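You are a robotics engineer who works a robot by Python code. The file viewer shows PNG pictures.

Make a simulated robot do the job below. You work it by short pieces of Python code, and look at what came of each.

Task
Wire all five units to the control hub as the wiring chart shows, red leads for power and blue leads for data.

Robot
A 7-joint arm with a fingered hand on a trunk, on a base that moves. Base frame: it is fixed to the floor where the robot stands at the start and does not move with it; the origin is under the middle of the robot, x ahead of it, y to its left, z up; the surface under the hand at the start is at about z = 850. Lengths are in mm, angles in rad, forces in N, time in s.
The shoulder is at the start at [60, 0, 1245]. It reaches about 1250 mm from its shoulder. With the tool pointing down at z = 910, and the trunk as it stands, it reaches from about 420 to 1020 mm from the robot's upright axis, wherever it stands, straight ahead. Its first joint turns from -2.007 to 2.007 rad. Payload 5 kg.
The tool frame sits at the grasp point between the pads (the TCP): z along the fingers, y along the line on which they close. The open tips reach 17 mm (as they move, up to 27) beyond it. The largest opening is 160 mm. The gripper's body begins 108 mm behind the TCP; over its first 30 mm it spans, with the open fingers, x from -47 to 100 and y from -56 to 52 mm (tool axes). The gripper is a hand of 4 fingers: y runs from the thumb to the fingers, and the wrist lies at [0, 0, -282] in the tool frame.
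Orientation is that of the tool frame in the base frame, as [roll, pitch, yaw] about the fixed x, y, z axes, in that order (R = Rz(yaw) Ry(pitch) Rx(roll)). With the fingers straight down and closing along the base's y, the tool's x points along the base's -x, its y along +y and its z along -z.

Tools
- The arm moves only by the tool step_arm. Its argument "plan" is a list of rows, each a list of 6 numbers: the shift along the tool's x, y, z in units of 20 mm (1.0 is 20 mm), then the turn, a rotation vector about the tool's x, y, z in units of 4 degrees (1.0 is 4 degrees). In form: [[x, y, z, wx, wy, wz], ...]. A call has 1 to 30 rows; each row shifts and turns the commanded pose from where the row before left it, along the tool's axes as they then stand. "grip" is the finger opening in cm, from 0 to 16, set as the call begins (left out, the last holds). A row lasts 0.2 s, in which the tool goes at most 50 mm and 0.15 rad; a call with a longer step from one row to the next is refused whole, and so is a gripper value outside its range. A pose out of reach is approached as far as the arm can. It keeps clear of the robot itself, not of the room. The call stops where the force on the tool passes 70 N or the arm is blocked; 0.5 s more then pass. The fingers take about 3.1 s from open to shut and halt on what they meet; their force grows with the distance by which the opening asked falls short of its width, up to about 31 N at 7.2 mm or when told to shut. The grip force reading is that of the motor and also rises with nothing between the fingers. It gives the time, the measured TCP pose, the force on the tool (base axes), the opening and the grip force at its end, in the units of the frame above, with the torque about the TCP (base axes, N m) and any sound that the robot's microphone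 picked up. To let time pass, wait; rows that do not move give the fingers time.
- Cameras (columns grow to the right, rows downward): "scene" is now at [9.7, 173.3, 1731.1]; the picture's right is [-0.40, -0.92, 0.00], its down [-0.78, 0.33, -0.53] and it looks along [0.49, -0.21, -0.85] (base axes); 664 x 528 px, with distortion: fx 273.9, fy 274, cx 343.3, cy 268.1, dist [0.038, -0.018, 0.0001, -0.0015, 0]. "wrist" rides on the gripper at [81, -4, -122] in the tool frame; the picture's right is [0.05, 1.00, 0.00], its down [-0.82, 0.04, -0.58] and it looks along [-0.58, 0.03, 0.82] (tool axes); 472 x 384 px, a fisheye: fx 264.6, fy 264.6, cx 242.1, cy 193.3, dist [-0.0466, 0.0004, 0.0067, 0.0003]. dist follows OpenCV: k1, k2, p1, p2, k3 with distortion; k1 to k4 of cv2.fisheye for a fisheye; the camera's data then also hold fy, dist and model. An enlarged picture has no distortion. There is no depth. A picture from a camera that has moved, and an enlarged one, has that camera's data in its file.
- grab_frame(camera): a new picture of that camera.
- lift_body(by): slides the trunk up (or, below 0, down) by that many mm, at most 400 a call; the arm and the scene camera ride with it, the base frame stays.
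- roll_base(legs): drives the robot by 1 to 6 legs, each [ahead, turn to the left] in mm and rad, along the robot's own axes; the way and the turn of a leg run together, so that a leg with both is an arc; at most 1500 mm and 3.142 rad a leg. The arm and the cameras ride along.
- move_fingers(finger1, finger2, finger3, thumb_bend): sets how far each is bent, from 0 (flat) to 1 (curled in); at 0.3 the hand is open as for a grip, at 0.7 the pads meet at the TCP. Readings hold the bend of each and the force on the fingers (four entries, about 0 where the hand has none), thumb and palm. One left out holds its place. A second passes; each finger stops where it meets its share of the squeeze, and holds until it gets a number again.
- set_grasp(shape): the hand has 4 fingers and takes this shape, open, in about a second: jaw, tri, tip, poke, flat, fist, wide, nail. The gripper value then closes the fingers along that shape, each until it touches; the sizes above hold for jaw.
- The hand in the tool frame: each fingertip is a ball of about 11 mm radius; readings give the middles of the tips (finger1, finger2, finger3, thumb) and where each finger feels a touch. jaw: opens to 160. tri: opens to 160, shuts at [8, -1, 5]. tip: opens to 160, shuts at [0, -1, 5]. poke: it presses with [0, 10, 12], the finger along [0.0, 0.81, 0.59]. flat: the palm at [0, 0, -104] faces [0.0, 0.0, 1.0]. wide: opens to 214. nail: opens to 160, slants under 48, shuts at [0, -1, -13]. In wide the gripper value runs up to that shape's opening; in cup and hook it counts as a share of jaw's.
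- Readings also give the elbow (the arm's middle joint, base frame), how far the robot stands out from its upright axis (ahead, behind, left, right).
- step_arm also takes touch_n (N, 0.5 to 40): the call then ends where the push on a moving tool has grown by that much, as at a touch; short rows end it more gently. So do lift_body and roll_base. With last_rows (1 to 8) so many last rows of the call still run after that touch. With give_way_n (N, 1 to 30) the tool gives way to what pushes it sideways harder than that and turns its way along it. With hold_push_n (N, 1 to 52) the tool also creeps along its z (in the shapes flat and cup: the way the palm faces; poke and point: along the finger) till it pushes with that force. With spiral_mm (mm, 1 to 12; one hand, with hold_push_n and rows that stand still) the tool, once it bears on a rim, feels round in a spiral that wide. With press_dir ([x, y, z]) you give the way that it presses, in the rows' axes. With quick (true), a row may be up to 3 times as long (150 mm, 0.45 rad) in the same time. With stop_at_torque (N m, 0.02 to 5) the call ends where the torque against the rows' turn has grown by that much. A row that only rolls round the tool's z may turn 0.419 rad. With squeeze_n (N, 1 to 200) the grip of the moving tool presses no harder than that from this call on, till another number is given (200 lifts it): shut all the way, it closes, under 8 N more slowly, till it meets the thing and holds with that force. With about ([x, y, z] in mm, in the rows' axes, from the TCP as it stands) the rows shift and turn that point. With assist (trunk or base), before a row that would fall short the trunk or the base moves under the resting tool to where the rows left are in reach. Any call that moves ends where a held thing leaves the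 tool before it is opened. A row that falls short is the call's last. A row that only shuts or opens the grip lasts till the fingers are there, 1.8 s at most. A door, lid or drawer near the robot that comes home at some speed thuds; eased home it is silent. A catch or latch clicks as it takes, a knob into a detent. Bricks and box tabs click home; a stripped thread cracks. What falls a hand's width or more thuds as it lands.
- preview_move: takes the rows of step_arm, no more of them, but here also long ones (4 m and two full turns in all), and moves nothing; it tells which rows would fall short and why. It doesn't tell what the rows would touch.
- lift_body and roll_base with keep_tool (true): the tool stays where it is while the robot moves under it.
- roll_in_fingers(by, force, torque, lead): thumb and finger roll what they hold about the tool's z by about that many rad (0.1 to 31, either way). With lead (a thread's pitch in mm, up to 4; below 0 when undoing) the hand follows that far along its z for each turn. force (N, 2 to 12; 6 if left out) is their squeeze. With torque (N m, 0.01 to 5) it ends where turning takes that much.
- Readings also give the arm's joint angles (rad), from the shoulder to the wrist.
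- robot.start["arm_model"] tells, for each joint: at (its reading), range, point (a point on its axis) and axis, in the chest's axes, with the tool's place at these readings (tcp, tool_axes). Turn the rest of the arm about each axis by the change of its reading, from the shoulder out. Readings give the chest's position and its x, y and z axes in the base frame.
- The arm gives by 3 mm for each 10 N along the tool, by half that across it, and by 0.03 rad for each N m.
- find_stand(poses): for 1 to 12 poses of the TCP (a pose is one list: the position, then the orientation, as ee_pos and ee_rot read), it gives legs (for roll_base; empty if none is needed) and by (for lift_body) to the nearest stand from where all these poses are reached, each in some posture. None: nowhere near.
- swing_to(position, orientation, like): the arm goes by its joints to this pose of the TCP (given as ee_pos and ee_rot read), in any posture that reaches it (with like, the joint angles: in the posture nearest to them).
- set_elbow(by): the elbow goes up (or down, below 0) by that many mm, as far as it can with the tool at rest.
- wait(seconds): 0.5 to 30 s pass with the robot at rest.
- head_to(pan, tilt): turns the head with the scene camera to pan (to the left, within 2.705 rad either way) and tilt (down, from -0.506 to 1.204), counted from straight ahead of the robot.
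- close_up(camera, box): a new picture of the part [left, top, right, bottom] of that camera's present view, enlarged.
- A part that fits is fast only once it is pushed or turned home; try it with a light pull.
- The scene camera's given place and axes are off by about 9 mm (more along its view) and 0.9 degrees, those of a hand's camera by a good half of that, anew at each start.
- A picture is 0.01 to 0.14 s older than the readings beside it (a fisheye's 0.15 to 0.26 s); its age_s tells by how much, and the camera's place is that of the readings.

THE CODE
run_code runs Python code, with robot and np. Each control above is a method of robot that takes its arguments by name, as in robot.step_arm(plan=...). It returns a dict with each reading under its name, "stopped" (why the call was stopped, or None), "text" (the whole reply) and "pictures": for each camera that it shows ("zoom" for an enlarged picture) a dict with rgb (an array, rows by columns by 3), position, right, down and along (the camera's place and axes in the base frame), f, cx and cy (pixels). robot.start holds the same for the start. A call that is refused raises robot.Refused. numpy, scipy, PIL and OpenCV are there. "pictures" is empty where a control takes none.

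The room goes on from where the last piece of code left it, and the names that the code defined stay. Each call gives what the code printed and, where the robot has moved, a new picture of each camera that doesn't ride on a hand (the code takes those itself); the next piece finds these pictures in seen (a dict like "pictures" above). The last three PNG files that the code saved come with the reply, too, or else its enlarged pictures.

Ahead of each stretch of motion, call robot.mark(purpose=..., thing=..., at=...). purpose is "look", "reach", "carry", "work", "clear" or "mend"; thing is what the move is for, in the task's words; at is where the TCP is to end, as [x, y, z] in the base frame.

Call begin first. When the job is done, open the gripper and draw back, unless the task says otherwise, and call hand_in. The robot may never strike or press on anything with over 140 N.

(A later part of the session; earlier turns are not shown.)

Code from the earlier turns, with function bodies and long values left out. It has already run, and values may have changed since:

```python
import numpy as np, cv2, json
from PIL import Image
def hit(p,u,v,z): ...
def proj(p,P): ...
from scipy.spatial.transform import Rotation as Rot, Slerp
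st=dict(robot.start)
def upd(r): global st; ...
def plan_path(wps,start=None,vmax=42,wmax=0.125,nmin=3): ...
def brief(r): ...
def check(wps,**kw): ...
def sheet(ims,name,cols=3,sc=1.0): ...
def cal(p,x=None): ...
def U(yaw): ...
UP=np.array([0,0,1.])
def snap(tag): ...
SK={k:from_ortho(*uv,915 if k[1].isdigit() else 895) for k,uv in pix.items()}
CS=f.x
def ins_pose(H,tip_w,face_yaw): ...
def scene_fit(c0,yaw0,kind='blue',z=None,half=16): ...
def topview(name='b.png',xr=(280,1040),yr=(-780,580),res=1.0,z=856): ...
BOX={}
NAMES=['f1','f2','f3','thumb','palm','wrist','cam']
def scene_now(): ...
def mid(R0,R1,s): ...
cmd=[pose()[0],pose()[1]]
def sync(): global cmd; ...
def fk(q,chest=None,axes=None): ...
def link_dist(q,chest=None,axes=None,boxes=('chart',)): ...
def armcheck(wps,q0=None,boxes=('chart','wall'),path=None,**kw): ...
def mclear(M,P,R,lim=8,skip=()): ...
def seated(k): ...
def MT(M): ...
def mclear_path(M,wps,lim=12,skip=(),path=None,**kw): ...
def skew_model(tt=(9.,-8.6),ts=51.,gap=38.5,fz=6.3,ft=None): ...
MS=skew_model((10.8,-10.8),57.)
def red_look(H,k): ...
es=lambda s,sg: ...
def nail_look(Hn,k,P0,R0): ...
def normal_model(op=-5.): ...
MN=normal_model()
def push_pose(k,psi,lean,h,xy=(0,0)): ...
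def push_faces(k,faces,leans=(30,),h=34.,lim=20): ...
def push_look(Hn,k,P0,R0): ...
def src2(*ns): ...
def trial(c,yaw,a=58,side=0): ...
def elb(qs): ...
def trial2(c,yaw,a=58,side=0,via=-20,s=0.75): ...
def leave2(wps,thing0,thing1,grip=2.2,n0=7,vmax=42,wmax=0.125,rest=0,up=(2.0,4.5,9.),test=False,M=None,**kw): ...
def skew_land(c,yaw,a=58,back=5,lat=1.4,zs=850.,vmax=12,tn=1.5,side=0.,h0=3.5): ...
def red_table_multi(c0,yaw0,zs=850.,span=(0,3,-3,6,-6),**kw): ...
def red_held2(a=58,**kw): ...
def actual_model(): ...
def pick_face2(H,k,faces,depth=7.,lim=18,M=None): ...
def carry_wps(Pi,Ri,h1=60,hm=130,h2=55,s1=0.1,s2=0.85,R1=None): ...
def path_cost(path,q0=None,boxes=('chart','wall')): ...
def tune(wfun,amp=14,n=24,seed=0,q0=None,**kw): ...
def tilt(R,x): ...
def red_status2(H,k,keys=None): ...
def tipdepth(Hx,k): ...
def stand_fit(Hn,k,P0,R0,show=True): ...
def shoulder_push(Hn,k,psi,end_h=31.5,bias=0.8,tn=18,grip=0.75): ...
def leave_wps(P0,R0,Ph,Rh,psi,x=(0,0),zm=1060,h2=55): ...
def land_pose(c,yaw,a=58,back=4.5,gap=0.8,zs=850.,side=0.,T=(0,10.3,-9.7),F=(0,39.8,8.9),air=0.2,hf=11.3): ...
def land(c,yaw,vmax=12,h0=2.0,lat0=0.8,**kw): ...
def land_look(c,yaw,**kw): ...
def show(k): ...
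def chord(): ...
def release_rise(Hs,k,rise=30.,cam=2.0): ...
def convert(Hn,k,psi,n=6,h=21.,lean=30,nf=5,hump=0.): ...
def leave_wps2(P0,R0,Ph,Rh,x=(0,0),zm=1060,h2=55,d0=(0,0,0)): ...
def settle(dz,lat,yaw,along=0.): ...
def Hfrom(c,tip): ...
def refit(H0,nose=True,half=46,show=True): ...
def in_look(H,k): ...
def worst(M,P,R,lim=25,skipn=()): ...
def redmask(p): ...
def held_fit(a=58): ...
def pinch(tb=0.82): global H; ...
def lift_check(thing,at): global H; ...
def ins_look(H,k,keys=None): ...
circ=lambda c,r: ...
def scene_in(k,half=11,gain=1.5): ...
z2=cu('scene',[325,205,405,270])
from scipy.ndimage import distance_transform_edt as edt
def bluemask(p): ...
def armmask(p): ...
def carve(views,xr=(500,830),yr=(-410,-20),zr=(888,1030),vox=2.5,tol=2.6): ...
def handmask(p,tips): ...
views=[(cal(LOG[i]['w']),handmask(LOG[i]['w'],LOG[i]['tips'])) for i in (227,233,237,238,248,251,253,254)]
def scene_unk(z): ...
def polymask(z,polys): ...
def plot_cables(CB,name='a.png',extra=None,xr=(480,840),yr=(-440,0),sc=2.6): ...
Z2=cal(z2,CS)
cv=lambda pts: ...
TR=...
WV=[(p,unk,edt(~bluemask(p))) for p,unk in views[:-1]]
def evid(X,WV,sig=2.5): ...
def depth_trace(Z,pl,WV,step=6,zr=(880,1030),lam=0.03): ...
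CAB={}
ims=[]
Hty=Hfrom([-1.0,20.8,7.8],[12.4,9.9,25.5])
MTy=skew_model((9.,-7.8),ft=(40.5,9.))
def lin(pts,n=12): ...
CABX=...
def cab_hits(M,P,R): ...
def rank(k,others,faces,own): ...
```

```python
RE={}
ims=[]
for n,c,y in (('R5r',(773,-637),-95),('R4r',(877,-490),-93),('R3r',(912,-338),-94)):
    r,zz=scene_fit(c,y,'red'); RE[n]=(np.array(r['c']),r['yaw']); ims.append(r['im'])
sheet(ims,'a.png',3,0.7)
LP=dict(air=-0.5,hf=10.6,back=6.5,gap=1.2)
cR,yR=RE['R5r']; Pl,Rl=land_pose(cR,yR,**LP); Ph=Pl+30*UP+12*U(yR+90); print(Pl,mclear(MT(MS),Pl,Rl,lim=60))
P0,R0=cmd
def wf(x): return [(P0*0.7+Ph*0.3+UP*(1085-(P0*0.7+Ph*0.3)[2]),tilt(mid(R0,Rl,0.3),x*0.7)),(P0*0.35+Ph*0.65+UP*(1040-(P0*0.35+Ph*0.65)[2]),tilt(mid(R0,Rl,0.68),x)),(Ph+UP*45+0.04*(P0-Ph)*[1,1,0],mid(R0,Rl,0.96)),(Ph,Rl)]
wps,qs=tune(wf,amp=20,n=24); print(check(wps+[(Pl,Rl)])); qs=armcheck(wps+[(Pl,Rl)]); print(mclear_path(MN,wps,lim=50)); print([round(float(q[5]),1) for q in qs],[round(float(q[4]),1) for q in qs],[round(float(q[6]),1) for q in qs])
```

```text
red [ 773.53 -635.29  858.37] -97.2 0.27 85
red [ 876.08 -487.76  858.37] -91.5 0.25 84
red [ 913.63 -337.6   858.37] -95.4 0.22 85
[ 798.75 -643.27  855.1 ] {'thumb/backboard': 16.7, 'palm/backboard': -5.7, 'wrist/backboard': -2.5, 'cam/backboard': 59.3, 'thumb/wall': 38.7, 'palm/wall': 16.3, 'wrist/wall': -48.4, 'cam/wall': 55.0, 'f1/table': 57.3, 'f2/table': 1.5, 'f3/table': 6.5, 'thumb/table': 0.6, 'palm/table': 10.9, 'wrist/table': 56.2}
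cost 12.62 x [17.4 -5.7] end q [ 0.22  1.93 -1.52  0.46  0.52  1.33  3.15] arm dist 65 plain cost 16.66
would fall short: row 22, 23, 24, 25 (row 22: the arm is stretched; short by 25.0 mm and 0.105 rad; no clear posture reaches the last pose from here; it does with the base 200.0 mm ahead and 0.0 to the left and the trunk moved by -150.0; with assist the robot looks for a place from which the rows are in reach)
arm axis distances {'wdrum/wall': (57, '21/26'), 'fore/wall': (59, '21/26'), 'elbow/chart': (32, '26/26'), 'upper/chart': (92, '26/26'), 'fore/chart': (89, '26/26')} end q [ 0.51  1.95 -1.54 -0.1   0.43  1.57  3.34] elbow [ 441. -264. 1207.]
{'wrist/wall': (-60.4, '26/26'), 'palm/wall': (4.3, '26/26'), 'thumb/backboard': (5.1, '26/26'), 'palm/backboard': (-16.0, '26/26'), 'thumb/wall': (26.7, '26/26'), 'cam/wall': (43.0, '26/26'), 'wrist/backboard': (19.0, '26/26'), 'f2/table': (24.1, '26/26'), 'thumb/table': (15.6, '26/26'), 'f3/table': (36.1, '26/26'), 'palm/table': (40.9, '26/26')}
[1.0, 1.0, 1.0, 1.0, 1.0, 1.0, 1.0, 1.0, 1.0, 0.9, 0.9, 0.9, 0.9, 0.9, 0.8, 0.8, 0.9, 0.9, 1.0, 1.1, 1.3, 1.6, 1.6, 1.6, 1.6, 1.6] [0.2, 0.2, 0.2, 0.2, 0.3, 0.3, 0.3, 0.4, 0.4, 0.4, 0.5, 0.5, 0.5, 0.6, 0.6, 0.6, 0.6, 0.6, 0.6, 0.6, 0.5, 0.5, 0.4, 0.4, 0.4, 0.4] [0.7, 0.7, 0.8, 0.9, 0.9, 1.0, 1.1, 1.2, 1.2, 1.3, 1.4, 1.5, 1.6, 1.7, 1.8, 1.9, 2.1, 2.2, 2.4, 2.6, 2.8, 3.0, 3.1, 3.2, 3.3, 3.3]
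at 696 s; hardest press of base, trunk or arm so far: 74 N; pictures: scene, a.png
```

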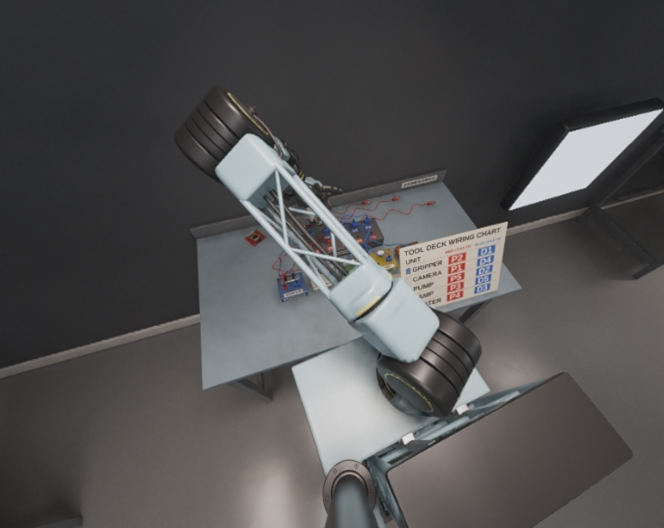

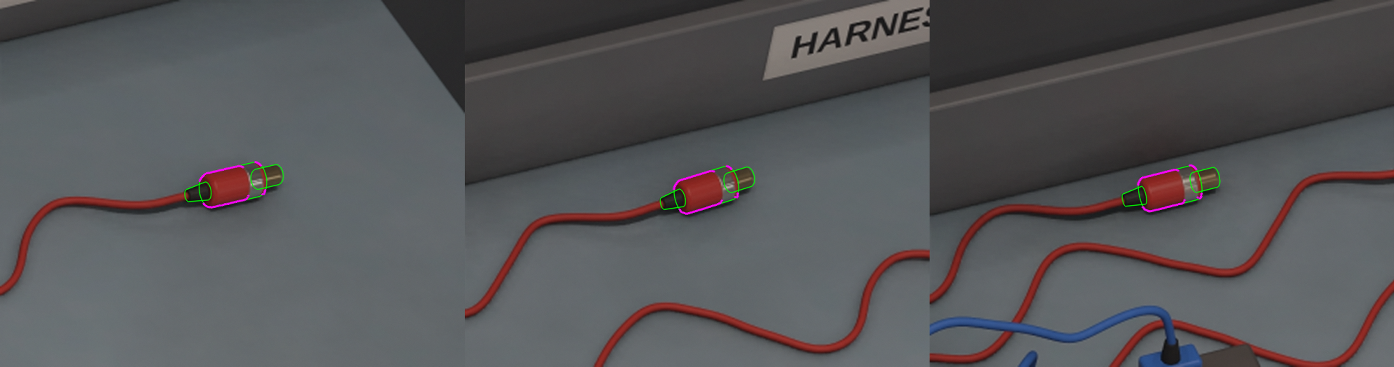

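```python
def ik_up(P,R,q0,iters=60):
    """posture with joint 3 near a given value (elbow up)"""
    q=np.array(q0,float)
    for it in range(iters):
        pts,ax,p,Rq=fk(q); e=np.r_[(P-p)/300,Rot.from_matrix(R@Rq.T).as_rotvec()]
        j=np.vstack([np.cross(ax,p-pts).T/300,ax.T]); j[:,2]=0; d=j.T@np.linalg.solve(j@j.T+1e-3*np.eye(6),e); q=q+d*min(1,0.3/max(np.abs(d).max(),1e-9))
    pts,ax,p,Rq=fk(q); return q,np.linalg.norm(P-p)
def feas(c,yaw,a=58,q3=0.,**kw):
    Pl,Rl=land_pose(np.r_[c[:2],858.4],yaw,a=a,**LP); o=worst(MTy,Pl,Rl,lim=60,skipn=('f1/table','f2/table','f3/table','thumb/table','palm/table','wrist/table')); best_=None
    for q0 in ([0.4,1.4,q3,1.2,1.0,1.0,0.],[0.4,1.4,q3,1.2,-1.0,1.0,0.],[0.4,1.4,q3,1.2,1.0,-1.0,1.5],[0.4,1.4,q3,1.2,-1.,-1.0,-1.5]):
        q,e=ik_up(Pl,Rl,q0); q[4:]=(q[4:]+np.pi)%(2*np.pi)-np.pi
        if e<2 and best_ is None: best_=q
    if best_ is None: return o,'out of reach'
    q=best_; alt=np.r_[q[:4],(q[4]+2*np.pi)%(2*np.pi)-np.pi,-q[5],(q[6]+2*np.pi)%(2*np.pi)-np.pi]; d=link_dist(q,boxes=('chart','wall'))
    return o,q.round(2).tolist(),alt[4:].round(2).tolist(),min(d.values()),min(d,key=d.get)
for n in ('R5r','R4r','R3r'):
    print(n)
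    for y in (-75,-65,-55,-45,-35,-20): print('  ',y,feas(RE[n][0],y))
print('l-ends'); 
for c in ((796,-409),(760,-380),(770,-450)):
    for y in (65,80,95): print('  ',c,y,feas(np.array(c),y))
```

```text
R5r
   -75 ((37.6, 'palm/backboard'), 'out of reach')
   -65 ((56.3, 'palm/backboard'), [0.46, 1.74, 0.0, 0.57, -1.41, 0.99, -2.82], [1.73, -0.99, 0.32], 113, 'wdrum/wall')
   -55 ((52.6, 'wrist/hub'), [0.48, 1.62, 0.0, 0.86, -1.68, 0.85, -2.61], [1.46, -0.85, 0.53], 147, 'wdrum/wall')
   -45 ((56.8, 'wrist/hub'), [0.51, 1.55, 0.0, 1.05, -1.99, 0.77, -2.41], [1.15, -0.77, 0.73], 186, 'wdrum/wall')
   -35 ((60, None), [0.55, 1.51, 0.0, 1.18, -2.32, 0.73, -2.22], [0.82, -0.73, 0.92], 190, 'fore/chart')
   -20 ((47.7, 'wrist/fins'), [0.64, 1.47, 0.0, 1.3, -2.81, 0.72, -1.98], [0.33, -0.72, 1.16], 155, 'fore/chart')
R4r
   -75 ((-44.7, 'wrist/wall'), 'out of reach')
   -65 ((-24.1, 'thumb/backboard'), 'out of reach')
   -55 ((-13.2, 'thumb/backboard'), [0.27, 1.74, 0.0, 0.58, -1.4, 1.0, -2.81], [1.74, -1.0, 0.33], 68, 'wdrum/wall')
   -45 ((-0.6, 'thumb/backboard'), [0.29, 1.62, 0.0, 0.87, -1.67, 0.86, -2.6], [1.47, -0.86, 0.54], 105, 'wdrum/wall')
   -35 ((-2.0, 'wrist/bootD5'), [0.32, 1.55, 0.0, 1.06, -1.97, 0.78, -2.41], [1.17, -0.78, 0.73], 144, 'wdrum/wall')
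   -20 ((-12.0, 'wrist/bootD5'), [0.39, 1.49, 0.0, 1.24, -2.46, 0.73, -2.14], [0.68, -0.73, 1.0], 205, 'wdrum/wall')
R3r
   -75 ((-65.9, 'wrist/wall'), 'out of reach')
   -65 ((-29.4, 'palm/wall'), 'out of reach')
   -55 ((-24.2, 'thumb/backboard'), [0.09, 1.79, 0.0, 0.47, -1.27, 1.14, -2.85], [1.87, -1.14, 0.3], 49, 'wdrum/wall')
   -45 ((-21.7, 'thumb/backboard'), [0.1, 1.63, 0.0, 0.83, -1.5, 0.98, -2.64], [1.64, -0.98, 0.5], 84, 'wdrum/wall')
   -35 ((-7.9, 'thumb/backboard'), [0.12, 1.55, 0.0, 1.04, -1.76, 0.87, -2.47], [1.38, -0.87, 0.68], 124, 'wdrum/wall')
   -20 ((-18.4, 'wrist/bootD3'), [0.17, 1.48, 0.0, 1.26, -2.21, 0.8, -2.21], [0.93, -0.8, 0.93], 184, 'wdrum/wall')
l-ends
   (796, -409) 65 ((47.2, 'palm/unitH'), [0.81, 1.5, 0.0, 1.19, 1.48, 1.06, -1.34], [-1.66, -1.06, 1.8], 106, 'fore/chart')
   (796, -409) 80 ((56.5, 'f1/backboard'), [0.82, 1.61, 0.0, 0.9, 1.18, 1.25, -1.18], [-1.96, -1.25, 1.97], 116, 'fore/chart')
   (796, -409) 95 ((41.6, 'f3/backboard'), [0.81, 1.88, 0.0, 0.26, 0.97, 1.58, -0.94], [-2.17, -1.58, 2.2], 68, 'fore/chart')
   (760, -380) 65 ((3.6, 'palm/unitH'), [0.82, 1.46, 0.0, 1.35, 1.54, 1.06, -1.47], [-1.6, -1.06, 1.67], 84, 'fore/chart')
   (760, -380) 80 ((39.4, 'palm/unitH'), [0.83, 1.53, 0.0, 1.11, 1.22, 1.2, -1.31], [-1.92, -1.2, 1.83], 105, 'fore/chart')
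   (760, -380) 95 ((60, None), [0.81, 1.66, 0.0, 0.77, 0.98, 1.42, -1.19], [-2.16, -1.42, 1.96], 116, 'fore/chart')
   (770, -450) 65 ((55.7, 'wrist/gussetR'), [0.87, 1.52, 0.0, 1.14, 1.41, 1.1, -1.31], [-1.73, -1.1, 1.84], 84, 'fore/chart')
   (770, -450) 80 ((60, None), [0.88, 1.64, 0.0, 0.82, 1.13, 1.3, -1.15], [-2.01, -1.3, 2.0], 93, 'fore/chart')
   (770, -450) 95 ((60, None), 'out of reach')
at 696 s; hardest press of base, trunk or arm so far: 74 N; pictures: none, as the robot has not moved
```

```python
LPc={}
def land_rel(yaw,a=58):
    if (yaw,a) not in LPc: LPc[(yaw,a)]=land_pose(np.array([0,0,858.4]),yaw,a=a,**LP)
    return LPc[(yaw,a)]
SKT=('f1/table','f2/table','f3/table','thumb/table','palm/table','wrist/table')
def quick_feas(c,yaw,a=58):
    P0_,R_=land_rel(yaw,a); P_=P0_+[c[0],c[1],0]; o=worst(MTy,P_,R_,lim=30,skipn=SKT)
    wr_=P_-R_[:,2]*212; d=np.linalg.norm(wr_-np.array([60,0,1394.])); return o[0],d,o[1]
print('reach ref',quick_feas(RE['R5r'][0],-65)[1],quick_feas(RE['R5r'][0],-55)[1],quick_feas((796,-409),95)[1])
for yaw in (-95,-85,-75,-65,-55,-45,-30,-10,20):
    print('yaw',yaw,' x= 760 780 800 820 840 860')
    for y in (-340,-380,-420,-460,-500,-560,-635):
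        row=[]
        for x in (760,780,800,820,840,860):
            c,d,_=quick_feas((x,y),yaw); row.append('  R' if d>DLIM else '%3d'%c) if (DLIM:=quick_feas(RE['R5r'][0],-65)[1]+2) else None
        print('   y',y,'   ',' '.join(row))
```

```text
reach ref 980.7463362732694 952.4812627916782 958.860080391836
yaw -95  x= 760 780 800 820 840 860
   y -340     -38 -35   R   R   R   R
   y -380     -19   R   R   R   R   R
   y -420      -3   R   R   R   R   R
   y -460       R   R   R   R   R   R
   y -500       R   R   R   R   R   R
   y -560       R   R   R   R   R   R
   y -635       R   R   R   R   R   R
yaw -85  x= 760 780 800 820 840 860
   y -340     -39 -36 -33   R   R   R
   y -380     -22 -17 -11   R   R   R
   y -420       5  13   R   R   R   R
   y -460      24  11   R   R   R   R
   y -500      26   R   R   R   R   R
   y -560       R   R   R   R   R   R
   y -635       R   R   R   R   R   R
yaw -75  x= 760 780 800 820 840 860
   y -340     -42 -39 -35 -28 -21   R
   y -380     -30 -19 -12  -4   0   R
   y -420     -11   5  16  15   R   R
   y -460      -1  17  30   R   R   R
   y -500      30  30  26   R   R   R
   y -560      30   R   R   R   R   R
   y -635       R   R   R   R   R   R
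yaw -65  x= 760 780 800 820 840 860
   y -340     -42 -42 -37 -26 -16  -8
   y -380     -36 -27 -14  -5   7   0
   y -420     -29 -14   5  21  14  -4
   y -460     -11  -7  10  29  10   R
   y -500      10  28  30  25   5   R
   y -560      28  30  30   R   R   R
   y -635      30   R   R   R   R   R
yaw -55  x= 760 780 800 820 840 860
   y -340     -41 -41 -38 -27 -15  -2
   y -380     -34 -34 -23  -9   5  14
   y -420     -28 -26 -19   0  20  10
   y -460     -24 -10  -9   5  24   5
   y -500     -21  -8   8  24  21   1
   y -560       3  10  22  30  14   R
   y -635      30  30  30   R   R   R
yaw -45  x= 760 780 800 820 840 860
   y -340     -42 -40 -41 -29 -16   0
   y -380     -42 -36 -34 -22  -8   8
   y -420     -31 -31 -27 -22  -4  15
   y -460     -28 -35 -19 -11   0  15
   y -500     -17 -23 -20 -10   3  14
   y -560      11   6   5  10  20   7
   y -635      30  30  30  30  19   R
yaw -30  x= 760 780 800 820 840 860
   y -340     -50 -44 -42 -36 -32 -28
   y -380     -50 -42 -42 -34 -34 -22
   y -420     -41 -38 -30 -33 -23 -21
   y -460     -19 -22 -24 -22 -28 -24
   y -500       8   7   2  -7 -16 -17
   y -560      28  27  27  25  21  20
   y -635      30  30  30  30  30  20
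yaw -10  x= 760 780 800 820 840 860
   y -340     -50 -50 -50 -50 -42 -34
   y -380     -50 -50 -50 -45 -38 -34
   y -420     -32 -34 -36 -38 -38 -20
   y -460       7   5   3   0  -1  -2
   y -500      22  28  25  24  23  22
   y -560      24  30  30  30  30  30
   y -635      30  30  30  30  30  30
yaw 20  x= 760 780 800 820 840 860
   y -340     -43 -43 -45 -47 -50 -50
   y -380      -8 -10 -12 -14 -16 -19
   y -420       6  11  17  21  20  18
   y -460      -2   6  11  21  30  30
   y -500      11  14  19  28  30  30
   y -560      30  30  30  30  30  30
   y -635      22  30  30  30  30  30
at 696 s; hardest press of base, trunk or arm so far: 74 N; pictures: none, as the robot has not moved
```

```python
def branches(P,R,q3=0.):
    for q0 in ([0.4,1.2,q3,1.5,1.0,1.0,0.],[0.4,1.2,q3,1.5,-1.0,1.0,0.],[0.4,1.2,q3,1.5,1.0,-1.0,1.5],[0.4,1.2,q3,1.5,-1.,-1.0,-1.5]):
        q,e=ik_up(P,R,q0,80)
        if e<1:
            w_=lambda x:(x+np.pi)%(2*np.pi)-np.pi; q[4:]=w_(q[4:]); alt=np.r_[q[:4],w_(q[4]+np.pi),-q[5],w_(q[6]+np.pi)]
            return (q,alt) if q[5]>0 else (alt,q)
    return None
def showb(n,P,R,q3s=(0.,)):
    for q3 in q3s:
        b=branches(P,R,q3)
        if b is None: print(n,q3,'none'); continue
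        d=link_dist(b[0],boxes=('chart','wall')); print('%-10s'%n,b[0].round(2),b[1][4:].round(2),min(d.values()),min(d,key=d.get))
cR,yR=RE['R5r']
showb('pick',*land_pose(cR,-60,**LP),(0,-0.3,0.3))
showb('Hp in',*ins_pose(Hty,SK['Hp'],-24),(0,-0.3,0.3)); showb('Hp push',*push_pose('Hp',-45,30,33),(0,-0.3,0.3)); showb('Hp push25',*push_pose('Hp',20,30,33))
showb('l-end',*land_pose(np.array([810,-380,858.4]),78,**LP),(0,-0.3,0.3))
for f in (0,84,120,170): showb('P4 %d'%f,*ins_pose(Hty,SK['P4'],f)); showb('  push',*push_pose('P4',f,30,33))
showb('Lp in',*ins_pose(Hty,SK['Lp'],-60)); showb('Lp push',*push_pose('Lp',-85,30,33))
showb('P5 in',*ins_pose(Hty,SK['P5'],-125)); showb('P5 push',*push_pose('P5',-120,30,33)); showb('Up in',*ins_pose(Hty,SK['Up'],140)); showb('Up push',*push_pose('Up',135,30,33))
print(st['joint angles'])
```

```text
pick       [ 0.47  1.67  0.    0.74 -1.54  0.91 -2.71] [ 1.6  -0.91  0.43] 129 wdrum/wall
pick       [ 0.36  1.69 -0.3   0.74 -1.21  0.79 -2.74] [ 1.93 -0.79  0.4 ] 130 wdrum/wall
pick       [ 0.59  1.69  0.3   0.74 -1.84  1.03 -2.73] [ 1.3  -1.03  0.41] 130 wdrum/wall
Hp in      [ 0.36  1.24  0.    1.51 -0.56  1.09  1.96] [ 2.58 -1.09 -1.19] 247 wdrum/wall
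Hp in      [ 0.15  1.27 -0.3   1.51 -0.22  1.01  1.72] [ 2.92 -1.01 -1.42] 256 wdrum/wall
Hp in      [ 0.57  1.27  0.3   1.51 -0.85  1.23  2.14] [ 2.29 -1.23 -1.01] 241 wdrum/wall
Hp push    [0.66 1.15 0.   1.52 0.07 0.99 1.64] [-3.07 -0.99 -1.5 ] 185 wdrum/chart
Hp push    [ 0.46  1.18 -0.3   1.52  0.4   1.04  1.4 ] [-2.74 -1.04 -1.74] 179 wdrum/chart
Hp push    [ 0.87  1.18  0.3   1.52 -0.26  1.01  1.88] [ 2.88 -1.01 -1.26] 193 wdrum/chart
Hp push25  [ 0.45  1.1   0.    1.68 -0.51  0.82  1.21] [ 2.63 -0.82 -1.93] 223 wdrum/chart
l-end      [ 0.78  1.57  0.    0.99  1.26  1.18 -1.22] [-1.88 -1.18  1.92] 128 fore/chart
l-end      [ 0.63  1.59 -0.3   0.99  1.56  1.35 -1.25] [-1.58 -1.35  1.89] 145 fore/chart
l-end      [ 0.93  1.59  0.3   1.    0.93  1.04 -1.14] [-2.22 -1.04  2.01] 103 fore/chart
P4 0       [ 0.02  1.27  0.    1.3  -0.58  1.21  1.82] [ 2.56 -1.21 -1.32] 144 wdrum/wall
  push     [ 0.23  1.21  0.    1.26 -0.12  1.18  1.42] [ 3.02 -1.18 -1.72] 146 wdrum/wall
P4 84      [ 0.06  1.07  0.    2.1  -2.34  0.79  2.28] [ 0.8  -0.79 -0.86] 167 wdrum/chart
  push     [ 0.06  1.04  0.    1.74 -1.    0.64  0.95] [ 2.15 -0.64 -2.2 ] 248 wdrum/wall
P4 120     [0.32 1.07 0.   2.18 3.07 0.88 2.24] [-0.07 -0.88 -0.9 ] 40 wdrum/chart
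  push     [ 0.1   0.98  0.    1.97 -1.86  0.44  1.2 ] [ 1.28 -0.44 -1.94] 209 wdrum/chart
P4 170     [0.59 1.1  0.   1.91 1.79 0.73 2.45] [-1.36 -0.73 -0.69] 64 wdrum/chart
  push     [0.3  0.96 0.   2.09 2.99 0.43 1.6 ] [-0.15 -0.43 -1.54] 129 wdrum/chart
Lp in      [ 0.34  1.27  0.    1.41 -0.07  1.23  2.21] [ 3.07 -1.23 -0.93] 220 wdrum/wall
Lp push    [0.62 1.05 0.   1.86 0.63 0.7  1.85] [-2.51 -0.7  -1.29] 90 wdrum/chart
P5 in      [0.58 1.34 0.   1.12 0.54 1.32 2.74] [-2.6  -1.32 -0.4 ] 175 wdrum/wall
P5 push    [0.59 1.05 0.   1.7  0.95 0.66 2.23] [-2.19 -0.66 -0.91] 154 wdrum/chart
Up in      [0.36 1.19 0.   2.43 2.8  1.21 2.03] [-0.34 -1.21 -1.11] 84 wdrum/chart
Up push    [-0.07  1.    0.    2.34 -2.48  0.66  1.81] [ 0.66 -0.66 -1.33] 205 wdrum/chart
[-0.482, 1.044, -0.618, 1.541, 0.164, 1.04, 0.623]
at 696 s; hardest press of base, trunk or arm so far: 74 N; pictures: none, as the robot has not moved
```

```python
T_=topview('b.png',xr=(420,1040),yr=(-800,330),res=1.0)
S=scene_now(); sheet([S],'a.png',1,sc=1.5)
print(st['text'])
```

```text
time_s: 695.6
ee_pos: [713.0, -48.8, 1074.8]
ee_rot: [3.139, 0.525, 0.873]
force: [-0.5, 0.2, 0.5]
ft_torque: [-0.03, -0.01, 0.0]
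opening: 23.1
grasp_force: 0.1
shape: tip
bend: [0.01, 0.65, 0.02, 0.64]
finger forces: [0.1, 0.0, 0.1, 0.0, 0.0, 0.0]
fingertips: [[31.0, 125.1, -15.0], [-0.4, 22.4, 6.0], [-30.3, 125.7, -15.2], [-0.2, -23.8, 4.3]]
joint angles: [-0.482, 1.044, -0.618, 1.541, 0.164, 1.04, 0.623]
elbow: [469.4, 185.7, 1613.2]
trunk travel left (down, up): [-748.0, 242.0]
robot x, y, heading: [3.1, 0.3, -0.002]
stands out: [858.0, 310.0, 350.0, 350.0]
chest position: [-1.0, 0.4, 1394.0]
chest axes: [[1.0, 0.0, -0.0003], [0.0, 1.0, -0.0002], [0.0003, 0.0002, 1.0]]
head pan, tilt: [-0.407, 1.011]
hardest press of base, trunk or arm so far: 74 N
stops so far: 1
at 696 s; hardest press of base, trunk or arm so far: 74 N; pictures: b.png, a.png
```

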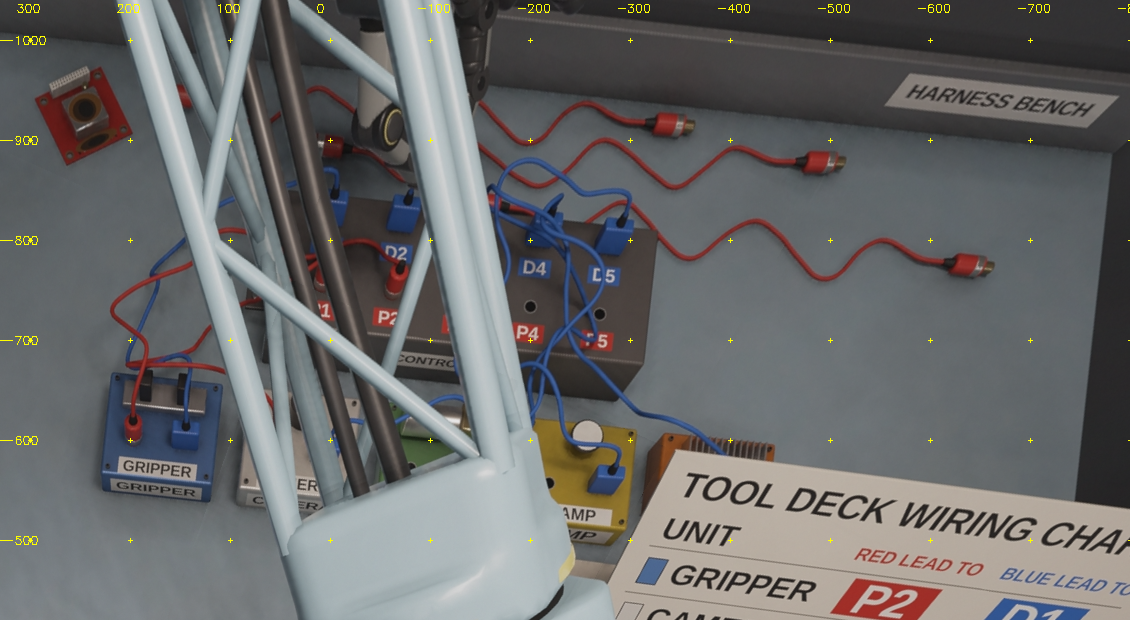

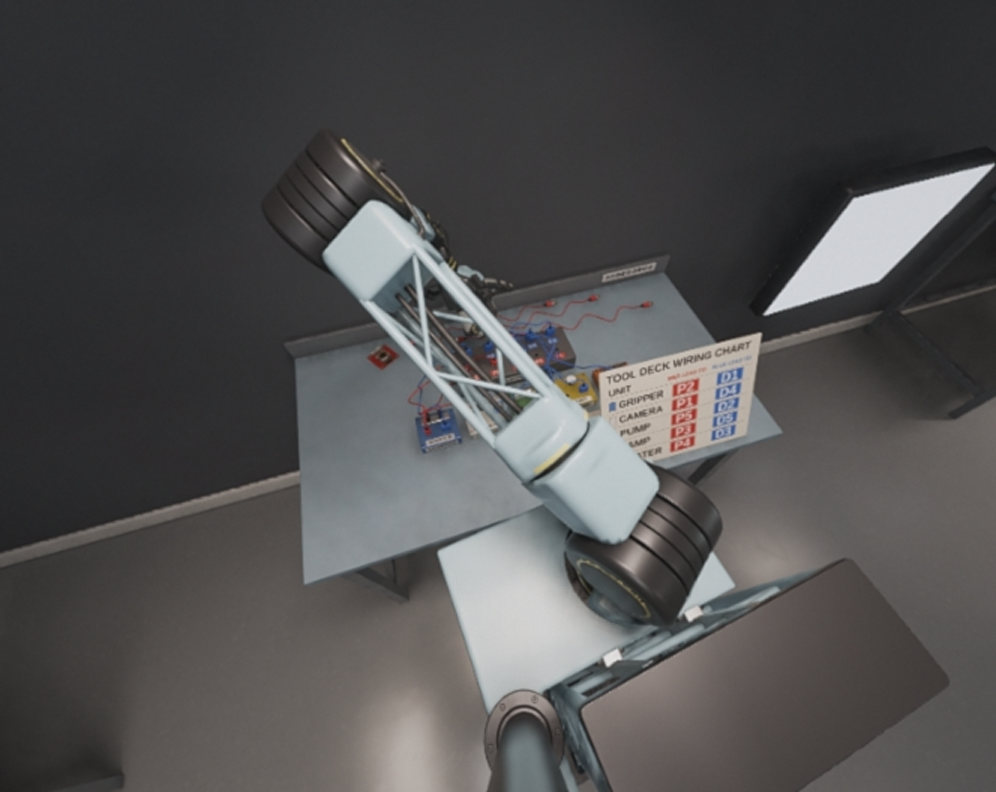

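```python
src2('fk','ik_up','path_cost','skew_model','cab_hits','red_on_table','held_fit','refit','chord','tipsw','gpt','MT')
import inspect
c5,y5=RE['R5r']
for side in (30,37,45):
    Pl,Rl=land_pose(c5,y5,side=side,**dict(LP,back=13-21*np.tan(np.radians(side)),gap=0.5))
    print(side,Pl.round(1),worst(MTy,Pl,Rl,lim=60,skipn=SKT)); showb('pick',Pl,Rl,q3s=(-0.4,0,0.4))
for f in (-30,-20,-10):
    showb('Hp in %d'%f,*ins_pose(Hty,SK['Hp'],f),q3s=(-0.4,0,0.4))
for f in (-45,-20,0,20,30):
    showb('push %d'%f,*push_pose('Hp',f,30,33.),q3s=(-0.4,0,0.4))
rank('Hp',[],range(-60,61,10),'plugHp')
```

```text
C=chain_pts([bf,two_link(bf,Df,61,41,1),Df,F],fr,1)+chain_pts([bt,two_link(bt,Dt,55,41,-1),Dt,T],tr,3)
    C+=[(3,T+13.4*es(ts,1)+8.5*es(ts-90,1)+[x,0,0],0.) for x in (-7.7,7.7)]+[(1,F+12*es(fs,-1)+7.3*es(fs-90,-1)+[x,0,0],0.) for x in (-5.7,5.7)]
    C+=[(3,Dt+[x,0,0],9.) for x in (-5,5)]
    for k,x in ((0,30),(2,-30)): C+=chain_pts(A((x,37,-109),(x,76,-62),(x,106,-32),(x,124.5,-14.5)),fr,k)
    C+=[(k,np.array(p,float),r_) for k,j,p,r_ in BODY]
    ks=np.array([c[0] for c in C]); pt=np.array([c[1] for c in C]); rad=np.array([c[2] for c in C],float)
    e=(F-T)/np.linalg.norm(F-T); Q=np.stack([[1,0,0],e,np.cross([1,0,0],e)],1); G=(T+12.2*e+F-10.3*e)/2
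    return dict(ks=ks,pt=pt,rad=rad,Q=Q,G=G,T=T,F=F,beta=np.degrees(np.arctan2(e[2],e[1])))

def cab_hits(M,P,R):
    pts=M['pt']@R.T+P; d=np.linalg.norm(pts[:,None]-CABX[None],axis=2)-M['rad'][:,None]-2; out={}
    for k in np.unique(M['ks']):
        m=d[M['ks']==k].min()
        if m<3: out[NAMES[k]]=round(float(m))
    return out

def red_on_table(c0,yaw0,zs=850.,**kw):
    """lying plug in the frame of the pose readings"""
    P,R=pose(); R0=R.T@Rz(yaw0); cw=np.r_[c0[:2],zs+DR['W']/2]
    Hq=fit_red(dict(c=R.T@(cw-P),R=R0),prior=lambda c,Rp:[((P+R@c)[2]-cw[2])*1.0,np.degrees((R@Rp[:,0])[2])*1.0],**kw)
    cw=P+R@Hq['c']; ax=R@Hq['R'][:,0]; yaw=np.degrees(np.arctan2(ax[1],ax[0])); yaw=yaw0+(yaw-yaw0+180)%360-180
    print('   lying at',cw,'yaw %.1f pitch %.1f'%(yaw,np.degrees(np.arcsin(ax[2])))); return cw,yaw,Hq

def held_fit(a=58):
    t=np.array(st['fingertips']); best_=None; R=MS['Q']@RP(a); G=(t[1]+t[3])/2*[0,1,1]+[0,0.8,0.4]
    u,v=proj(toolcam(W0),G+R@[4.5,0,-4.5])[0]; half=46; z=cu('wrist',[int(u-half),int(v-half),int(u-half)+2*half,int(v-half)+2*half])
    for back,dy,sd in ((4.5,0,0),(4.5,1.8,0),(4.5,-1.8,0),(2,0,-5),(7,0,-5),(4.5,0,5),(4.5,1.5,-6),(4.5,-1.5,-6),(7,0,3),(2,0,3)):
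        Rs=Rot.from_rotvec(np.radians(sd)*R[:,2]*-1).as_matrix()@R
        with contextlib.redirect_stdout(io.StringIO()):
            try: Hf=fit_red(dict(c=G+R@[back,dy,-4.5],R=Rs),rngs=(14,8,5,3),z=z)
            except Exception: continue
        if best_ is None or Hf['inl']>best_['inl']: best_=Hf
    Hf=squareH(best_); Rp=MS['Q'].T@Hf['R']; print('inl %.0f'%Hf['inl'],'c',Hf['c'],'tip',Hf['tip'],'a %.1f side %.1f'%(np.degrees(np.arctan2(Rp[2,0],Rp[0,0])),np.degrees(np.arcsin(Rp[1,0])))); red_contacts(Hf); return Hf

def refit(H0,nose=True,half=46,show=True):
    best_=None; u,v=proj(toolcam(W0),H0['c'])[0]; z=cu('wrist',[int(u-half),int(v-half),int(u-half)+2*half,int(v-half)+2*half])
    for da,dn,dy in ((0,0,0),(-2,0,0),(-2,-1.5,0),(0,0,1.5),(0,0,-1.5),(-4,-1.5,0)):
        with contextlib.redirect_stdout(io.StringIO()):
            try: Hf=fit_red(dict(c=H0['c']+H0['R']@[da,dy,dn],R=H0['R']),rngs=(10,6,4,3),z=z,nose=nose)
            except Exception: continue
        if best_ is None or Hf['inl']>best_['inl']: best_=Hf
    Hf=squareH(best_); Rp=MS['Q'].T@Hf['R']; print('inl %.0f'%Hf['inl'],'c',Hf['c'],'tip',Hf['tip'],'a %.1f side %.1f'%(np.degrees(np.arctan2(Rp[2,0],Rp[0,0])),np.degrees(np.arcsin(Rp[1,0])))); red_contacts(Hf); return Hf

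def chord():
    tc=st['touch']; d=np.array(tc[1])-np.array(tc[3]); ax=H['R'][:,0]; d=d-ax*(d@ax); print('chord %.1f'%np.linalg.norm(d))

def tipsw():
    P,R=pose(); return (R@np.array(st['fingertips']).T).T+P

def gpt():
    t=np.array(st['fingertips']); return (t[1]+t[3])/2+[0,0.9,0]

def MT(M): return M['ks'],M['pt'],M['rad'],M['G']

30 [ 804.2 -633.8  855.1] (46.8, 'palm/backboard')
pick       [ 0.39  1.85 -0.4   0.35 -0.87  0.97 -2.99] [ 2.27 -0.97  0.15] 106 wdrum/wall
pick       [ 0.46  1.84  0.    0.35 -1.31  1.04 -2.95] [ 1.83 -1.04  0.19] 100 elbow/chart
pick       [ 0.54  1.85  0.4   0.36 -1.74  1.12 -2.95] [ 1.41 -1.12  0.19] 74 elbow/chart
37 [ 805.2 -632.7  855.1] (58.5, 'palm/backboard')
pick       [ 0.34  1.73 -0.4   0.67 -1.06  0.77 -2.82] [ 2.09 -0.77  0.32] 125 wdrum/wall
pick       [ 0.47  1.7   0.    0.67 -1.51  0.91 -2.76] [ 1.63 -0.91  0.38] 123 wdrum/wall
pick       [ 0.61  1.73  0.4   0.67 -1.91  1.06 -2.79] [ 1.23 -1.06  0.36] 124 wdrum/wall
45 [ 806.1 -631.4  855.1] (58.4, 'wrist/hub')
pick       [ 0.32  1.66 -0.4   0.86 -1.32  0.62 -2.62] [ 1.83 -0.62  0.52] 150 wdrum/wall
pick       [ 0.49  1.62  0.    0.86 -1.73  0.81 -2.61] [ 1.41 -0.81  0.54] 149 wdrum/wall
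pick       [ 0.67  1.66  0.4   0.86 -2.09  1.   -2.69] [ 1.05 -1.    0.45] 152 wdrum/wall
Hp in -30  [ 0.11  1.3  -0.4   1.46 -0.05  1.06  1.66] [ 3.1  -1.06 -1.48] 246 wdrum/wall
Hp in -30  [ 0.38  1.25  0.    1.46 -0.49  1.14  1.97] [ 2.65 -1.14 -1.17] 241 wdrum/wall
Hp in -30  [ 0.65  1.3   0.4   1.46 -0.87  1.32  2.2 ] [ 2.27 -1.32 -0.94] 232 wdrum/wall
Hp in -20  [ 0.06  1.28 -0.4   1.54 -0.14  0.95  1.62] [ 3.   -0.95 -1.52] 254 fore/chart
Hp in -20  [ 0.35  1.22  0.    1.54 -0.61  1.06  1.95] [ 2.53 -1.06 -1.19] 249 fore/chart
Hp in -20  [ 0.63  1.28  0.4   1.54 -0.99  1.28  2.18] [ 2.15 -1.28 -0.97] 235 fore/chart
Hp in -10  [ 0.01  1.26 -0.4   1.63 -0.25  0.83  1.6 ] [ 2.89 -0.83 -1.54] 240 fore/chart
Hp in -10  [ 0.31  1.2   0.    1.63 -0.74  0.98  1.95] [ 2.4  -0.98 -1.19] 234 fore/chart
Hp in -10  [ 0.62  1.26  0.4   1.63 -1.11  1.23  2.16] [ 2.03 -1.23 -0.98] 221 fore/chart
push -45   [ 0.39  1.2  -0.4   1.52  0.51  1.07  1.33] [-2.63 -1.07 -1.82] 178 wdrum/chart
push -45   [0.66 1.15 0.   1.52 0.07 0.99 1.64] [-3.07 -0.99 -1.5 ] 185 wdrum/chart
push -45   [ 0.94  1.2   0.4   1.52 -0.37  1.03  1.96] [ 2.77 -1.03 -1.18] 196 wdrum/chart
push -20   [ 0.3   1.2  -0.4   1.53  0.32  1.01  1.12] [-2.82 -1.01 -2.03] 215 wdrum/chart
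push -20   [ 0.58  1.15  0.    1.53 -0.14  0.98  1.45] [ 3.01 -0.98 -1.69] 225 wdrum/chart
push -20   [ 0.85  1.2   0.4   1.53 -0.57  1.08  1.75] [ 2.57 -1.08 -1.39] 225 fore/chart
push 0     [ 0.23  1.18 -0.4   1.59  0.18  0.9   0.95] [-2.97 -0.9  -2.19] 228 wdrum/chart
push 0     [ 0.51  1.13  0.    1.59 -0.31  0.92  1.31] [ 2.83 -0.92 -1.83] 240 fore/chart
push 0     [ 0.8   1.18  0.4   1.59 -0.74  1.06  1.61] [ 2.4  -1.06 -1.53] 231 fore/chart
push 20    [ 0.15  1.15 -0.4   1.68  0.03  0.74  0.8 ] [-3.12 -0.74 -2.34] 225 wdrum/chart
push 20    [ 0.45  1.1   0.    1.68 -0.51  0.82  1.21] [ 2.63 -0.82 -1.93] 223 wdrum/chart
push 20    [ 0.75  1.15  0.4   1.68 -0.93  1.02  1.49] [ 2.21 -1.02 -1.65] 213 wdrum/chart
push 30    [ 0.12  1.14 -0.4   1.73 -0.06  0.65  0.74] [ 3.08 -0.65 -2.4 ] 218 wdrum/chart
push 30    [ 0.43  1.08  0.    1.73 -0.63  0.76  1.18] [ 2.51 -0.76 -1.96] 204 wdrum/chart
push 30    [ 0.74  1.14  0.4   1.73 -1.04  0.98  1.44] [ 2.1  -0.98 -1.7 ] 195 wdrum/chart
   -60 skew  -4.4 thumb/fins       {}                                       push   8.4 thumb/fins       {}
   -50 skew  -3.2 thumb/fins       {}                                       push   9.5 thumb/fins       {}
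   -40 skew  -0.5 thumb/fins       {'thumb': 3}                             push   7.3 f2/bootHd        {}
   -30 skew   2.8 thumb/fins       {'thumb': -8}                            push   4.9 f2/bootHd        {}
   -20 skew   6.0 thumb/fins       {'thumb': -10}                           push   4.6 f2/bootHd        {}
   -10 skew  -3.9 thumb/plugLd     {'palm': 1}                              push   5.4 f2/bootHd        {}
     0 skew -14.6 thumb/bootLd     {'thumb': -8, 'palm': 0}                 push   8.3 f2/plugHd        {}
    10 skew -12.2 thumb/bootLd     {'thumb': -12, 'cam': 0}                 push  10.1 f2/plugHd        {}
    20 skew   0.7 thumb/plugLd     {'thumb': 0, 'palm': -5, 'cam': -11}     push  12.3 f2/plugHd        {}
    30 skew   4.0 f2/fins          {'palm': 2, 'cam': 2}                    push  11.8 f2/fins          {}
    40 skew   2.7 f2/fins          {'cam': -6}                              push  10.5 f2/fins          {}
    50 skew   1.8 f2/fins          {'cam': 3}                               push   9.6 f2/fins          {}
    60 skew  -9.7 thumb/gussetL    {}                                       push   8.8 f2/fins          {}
at 696 s; hardest press of base, trunk or arm so far: 74 N; pictures: none, as the robot has not moved
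```

```python
SIDE=37; LPs=dict(LP,back=13-21*np.tan(np.radians(SIDE)),gap=0.5,side=SIDE)
Pl,Rl=land_pose(c5,y5,**LPs)
Ph=Pl+UP*60+12*U(y5+SIDE+90)
def jpath(q0,q1,n=25):
    return [q0+(q1-q0)*s for s in np.linspace(0,1,n)]
def jcheck(q0,q1,M=None,n=25,lim=60):
    qs=jpath(np.array(q0,float),np.array(q1,float),n); path=[fk(q)[2:4] for q in qs]; p0,p1=path[0][0],path[-1][0]; e=(p1-p0)/np.linalg.norm(p1-p0)
    dev=max(np.linalg.norm((p-p0)-e*((p-p0)@e)) for p,_ in path); out={}
    for i,q in enumerate(qs):
        for k,d in link_dist(q,boxes=('chart','wall')).items():
            if d<130 and (k not in out or d<out[k][0]): out[k]=(d,i)
    print('dev %.0f'%dev,'zmin %.0f'%min(p[2] for p,_ in path),out,mclear_path(M or MN,None,path=path,lim=lim)); return path
qn_=np.array(st['joint angles'])
for q3 in (-0.3,0,0.3):
    b=branches(Ph,Rl,q3); print(q3,b[1].round(2)); path=jcheck(qn_,b[1])
print(np.array([p for p,_ in path[::3]]).round())
```

```text
-0.3 [ 0.34  1.59 -0.3   0.81  1.95 -0.79  0.35]
dev 283 zmin 915 {'wdrum/wall': (79, 16), 'fore/wall': (117, 16)} {'thumb/plugD2': (54.4, '4/25'), 'f2/bootD2': (55.5, '4/25'), 'thumb/bootD2': (44.4, '4/25'), 'f1/wall': (-85.4, '13/25'), 'f3/wall': (-37.6, '13/25'), 'cam/wall': (-63.2, '16/25'), 'f2/backboard': (15.5, '22/25'), 'thumb/backboard': (6.1, '22/25'), 'f2/wall': (-80.8, '16/25'), 'palm/wall': (-35.0, '17/25'), 'thumb/wall': (-88.0, '16/25'), 'wrist/wall': (18.3, '16/25'), 'palm/backboard': (41.1, '22/25'), 'thumb/table': (45.6, '25/25'), 'f2/table': (54.1, '25/25')}
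0 [ 0.46  1.57  0.    0.81  1.63 -0.92  0.39]
dev 295 zmin 915 {'wdrum/wall': (83, 16), 'fore/wall': (120, 16)} {'f2/bootD2': (48.7, '4/25'), 'thumb/bootD2': (37.8, '4/25'), 'thumb/plugD1': (56.3, '4/25'), 'f2/plugD2': (57.6, '4/25'), 'thumb/plugD2': (46.9, '5/25'), 'thumb/bootD1': (54.3, '4/25'), 'f1/wall': (-90.8, '13/25'), 'f3/wall': (-44.6, '14/25'), 'cam/wall': (-62.5, '16/25'), 'f2/backboard': (7.9, '22/25'), 'thumb/backboard': (-0.3, '23/25'), 'f2/wall': (-85.1, '16/25'), 'palm/wall': (-34.6, '17/25'), 'thumb/wall': (-92.1, '17/25'), 'f3/backboard': (43.6, '19/25'), 'wrist/wall': (19.1, '17/25'), 'palm/backboard': (33.9, '22/25'), 'thumb/table': (45.8, '25/25'), 'f2/table': (54.3, '25/25')}
0.3 [ 0.58  1.59  0.3   0.81  1.34 -1.05  0.38]
dev 312 zmin 915 {'wdrum/wall': (87, 18), 'fore/wall': (124, 16)} {'f2/bootD2': (39.3, '4/25'), 'thumb/bootD2': (29.6, '4/25'), 'thumb/plugD1': (42.6, '5/25'), 'f2/plugD2': (47.5, '4/25'), 'thumb/plugD2': (37.0, '5/25'), 'thumb/bootD1': (41.7, '5/25'), 'thumb/hub': (47.4, '5/25'), 'f1/wall': (-97.5, '14/25'), 'f3/wall': (-53.3, '14/25'), 'f1/backboard': (55.5, '8/25'), 'f3/backboard': (27.3, '19/25'), 'f2/backboard': (-8.9, '10/25'), 'thumb/backboard': (-17.6, '11/25'), 'f2/wall': (-89.9, '16/25'), 'palm/wall': (-34.7, '18/25'), 'cam/wall': (-60.2, '16/25'), 'thumb/wall': (-97.3, '17/25'), 'thumb/table': (45.8, '25/25'), 'f2/table': (54.3, '25/25'), 'wrist/wall': (19.9, '17/25'), 'palm/backboard': (24.5, '21/25')}
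[[ 712.  -48. 1076.]
 [ 799.  -42.  997.]
 [ 888.  -51.  947.]
 [ 969.  -88.  924.]
 [1029. -163.  923.]
 [1051. -272.  931.]
 [1023. -403.  937.]
 [ 941. -530.  932.]
 [ 816. -627.  915.]]
at 696 s; hardest press of base, trunk or arm so far: 74 N; pictures: none, as the robot has not moved
```

```python
def jscore(q0,q1,M=MN,n=13):
    qs=jpath(q0,q1,n); path=[fk(q)[2:4] for q in qs]; p0,p1=path[0][0],path[-1][0]; e=(p1-p0)/np.linalg.norm(p1-p0)
    dev=max(np.linalg.norm((p-p0)-e*((p-p0)@e)) for p,_ in path); sink=min(p0[2],p1[2])-min(p[2] for p,_ in path)
    cl=min([worst(M,p,R,lim=90)[0] for p,R in path]); L=sum(np.linalg.norm(path[i+1][0]-path[i][0]) for i in range(n-1))
    cab=min(np.linalg.norm((M['pt']@R.T+p)[::3,None]-CABX[None,::3],axis=2).min() for p,R in path)
    return dev,sink,cl,L,cab,path
qh=branches(Ph,Rl,0.)[1]; rng=np.random.default_rng(0); res=[]
for i in range(260):
    qA=np.array([0.4,1.1,0,1.5,1.3,-0.5,0.4])+rng.uniform(-1,1,7)*[0.3,0.4,0.4,0.4,0.5,0.2,0.4]
    pA=fk(qA)[2]
    if not(1020<pA[2]<1250 and pA[0]<860): continue
    dev,sink,cl,L,cab,path=jscore(qn_,qA)
    res.append((L+np.linalg.norm(pA-Ph)+200*Rot.from_matrix(path[-1][1].T@Rl).magnitude()+8*max(0,60-cl)+8*max(0,dev-170)+8*max(0,sink-35),qA,dev,sink,cl,cab,pA))
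res.sort(key=lambda r:r[0])
for r in res[:6]: print(round(r[0]),r[1].round(2),np.round(r[2:6]),r[6].round())
```

```text
1049 [ 0.44  0.93 -0.07  1.75  1.43 -0.32  0.3 ] [124.  31.  41.  35.] [ 718. -462. 1034.]
1101 [ 0.39  1.14 -0.17  1.47  0.85 -0.38  0.73] [123.  39.  36.  31.] [ 842. -535. 1021.]
1123 [ 0.19  0.97 -0.39  1.85  1.12 -0.36  0.77] [109.  46.  41.   8.] [ 673. -499. 1056.]
1147 [ 0.54  0.91 -0.01  1.73  1.5  -0.37  0.44] [140.  49.  45.  43.] [ 705. -508. 1059.]
1161 [ 0.21  1.01 -0.35  1.68  0.89 -0.54  0.7 ] [125.  54.  53.  35.] [ 795. -526. 1121.]
1254 [ 0.68  0.71  0.29  1.88  1.76 -0.64  0.78] [164.  51.  54.  72.] [ 659. -432. 1151.]
at 696 s; hardest press of base, trunk or arm so far: 74 N; pictures: none, as the robot has not moved
```

```python
from scipy.optimize import minimize
def cost(qA):
    dev,sink,cl,L,cab,path=jscore(qn_,qA,n=11); pA=path[-1][0]
    return L+np.linalg.norm(pA-Ph)+200*Rot.from_matrix(path[-1][1].T@Rl).magnitude()+8*max(0,65-cl)+8*max(0,55-cab)+8*max(0,dev-160)+8*max(0,sink-30)+3000*max(0,qA[5]+0.4)+100*abs(qA[2])
o=minimize(cost,res[0][1]+[0,0,0,0,0,-0.1,0],method='Nelder-Mead',options=dict(maxfev=260,initial_simplex=np.vstack([res[0][1]+[0,0,0,0,0,-0.1,0],res[0][1]+[0,0,0,0,0,-0.1,0]+0.12*np.eye(7)])))
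qA=o.x; r_=jscore(qn_,qA); print(o.fun,qA.round(2),np.round(r_[:5]),fk(qA)[2].round()); path=jcheck(qn_,qA,lim=90); print(np.array([p for p,_ in path[::3]]).round())
PA,RA=fk(qA)[2:4]
Ph=Pl+UP*34+10*U(y5+SIDE+90)
pth=plan_path([(Ph+UP*45+0.1*(PA-Ph)*[1,1,0],mid(RA,Rl,0.9)),(Ph,Rl)],start=(PA,RA)); qs=armcheck(None,q0=qA,path=pth); print(np.array(qs).round(2)); print(mclear_path(MN,None,path=pth,lim=45))
```

```text
913.104453166787 [ 0.23  0.61 -0.05  2.11  0.96 -0.46  1.27] [ 76.  30.  74. 343.  55.] [ 720. -296. 1179.]
dev 76 zmin 1046 {} {'thumb/bootP2': (75.7, '6/25'), 'f2/bootP2': (85.1, '5/25'), 'f2/bootD2': (79.5, '7/25'), 'thumb/bootD2': (74.2, '8/25'), 'thumb/plugP2': (86.6, '6/25'), 'f2/plugD2': (89.2, '7/25'), 'thumb/plugD2': (85.4, '8/25'), 'f2/bootD3': (82.4, '9/25'), 'thumb/bootD3': (87.3, '11/25')}
[[ 712.  -48. 1076.]
 [ 727.  -56. 1054.]
 [ 745.  -67. 1046.]
 [ 763.  -85. 1050.]
 [ 778. -113. 1064.]
 [ 783. -151. 1086.]
 [ 777. -197. 1114.]
 [ 756. -246. 1146.]
 [ 720. -296. 1179.]]
arm axis distances {'wdrum/wall': (115, '13/13')} end q [ 0.41  1.63 -0.14  0.74  1.79 -0.86  0.37] elbow [ 511. -203. 1321.]
[[ 0.23  0.64 -0.07  2.09  0.98 -0.47  1.26]
 [ 0.22  0.7  -0.09  2.03  1.02 -0.48  1.23]
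 [ 0.21  0.78 -0.13  1.96  1.08 -0.5   1.19]
 [ 0.21  0.86 -0.16  1.88  1.14 -0.51  1.14]
 [ 0.21  0.94 -0.19  1.8   1.22 -0.52  1.08]
 [ 0.21  1.02 -0.21  1.7   1.31 -0.53  1.01]
 [ 0.23  1.1  -0.22  1.6   1.4  -0.56  0.92]
 [ 0.25  1.18 -0.22  1.48  1.5  -0.6   0.83]
 [ 0.28  1.27 -0.21  1.35  1.58 -0.65  0.73]
 [ 0.32  1.36 -0.19  1.2   1.65 -0.71  0.63]
 [ 0.36  1.46 -0.17  1.03  1.72 -0.77  0.52]
 [ 0.39  1.57 -0.15  0.85  1.76 -0.83  0.43]
 [ 0.41  1.63 -0.14  0.74  1.79 -0.86  0.37]]
{'f2/table': (28.1, '13/13'), 'thumb/table': (19.6, '13/13'), 'thumb/backboard': (42.6, '13/13'), 'f3/table': (40.1, '13/13'), 'palm/table': (44.9, '13/13')}
at 696 s; hardest press of base, trunk or arm so far: 74 N; pictures: none, as the robot has not moved
```

```python
def swing(q,**kw):
    P_,R_=fk(np.array(q,float))[2:4]
    r=upd(robot.swing_to(position=[float(v) for v in P_],orientation=[float(v) for v in Rot.from_matrix(R_).as_euler('xyz')],like=[float(v) for v in q]))
    sync(); brief(r); return r
robot.mark(purpose='reach',thing='red lead for the heater, right plug',at=[float(v) for v in Pl])
r=swing(qA)
print(st['chest position'])
```

```text
t 699.5 stop None pos [720.6, -295.8, 1179.4] F [0.0, -0.1, 0.1] T [0.0, 0.0, 0.0] q [0.236, 0.6, -0.045, 2.121, 0.953, -0.457, 1.276]
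   bend [0.01, 0.65, 0.02, 0.64] ff [0.0, 0.0, 0.0, 0.1, 0.1, 0.0] tips [-0.4, 22.4, 6.0] [-0.2, -23.8, 4.3] err [0. 0. 0.] [0. 0. 0.]
   >> hardest press of base, trunk or arm so far: 74 N
   >> stops so far: 1
[0.4, 0.8, 1393.2]
at 699 s; hardest press of base, trunk or arm so far: 74 N; pictures: scene
```

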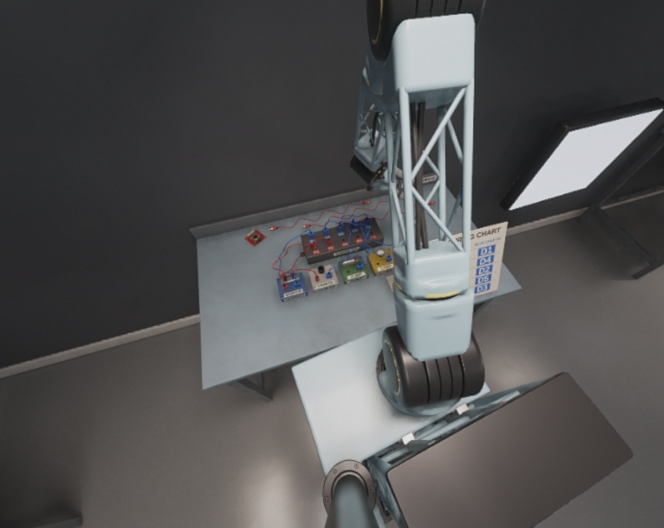

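```python
T_=topview('b.png',xr=(460,1040),yr=(-420,330),res=0.7)
w=snap('A'); sheet([w],'a.png',1,sc=1.5)
Ph=Pl+UP*34+10*U(y5+SIDE+90)
wpsH=[(Ph+UP*45+0.1*(cmd[0]-Ph)*[1,1,0],mid(cmd[1],Rl,0.9)),(Ph,Rl)]; print(check(wpsH)); qs=armcheck(wpsH)
```

```text
Traceback (most recent call last):
  File "code420", line 4, in <module>
    wpsH=[(Ph+UP*45+0.1*(cmd[0]-Ph)*[1,1,0],mid(cmd[1],Rl,0.9)),(Ph,Rl)]; print(check(wpsH)); qs=armcheck(wpsH)
                                                                                ~~~~~^^^^^^
  File "code14", line 44, in check
    rows=to_rows(plan_path(wps,**kw))
  File "code14", line 34, in to_rows
    rows.append([float(x) for x in row(p,R,p1,R1)]); p,R=p1,R1
                                   ~~~^^^^^^^^^^^
TypeError: 'list' object is not callable
at 699 s; hardest press of base, trunk or arm so far: 74 N; pictures: b.png, a.png
```

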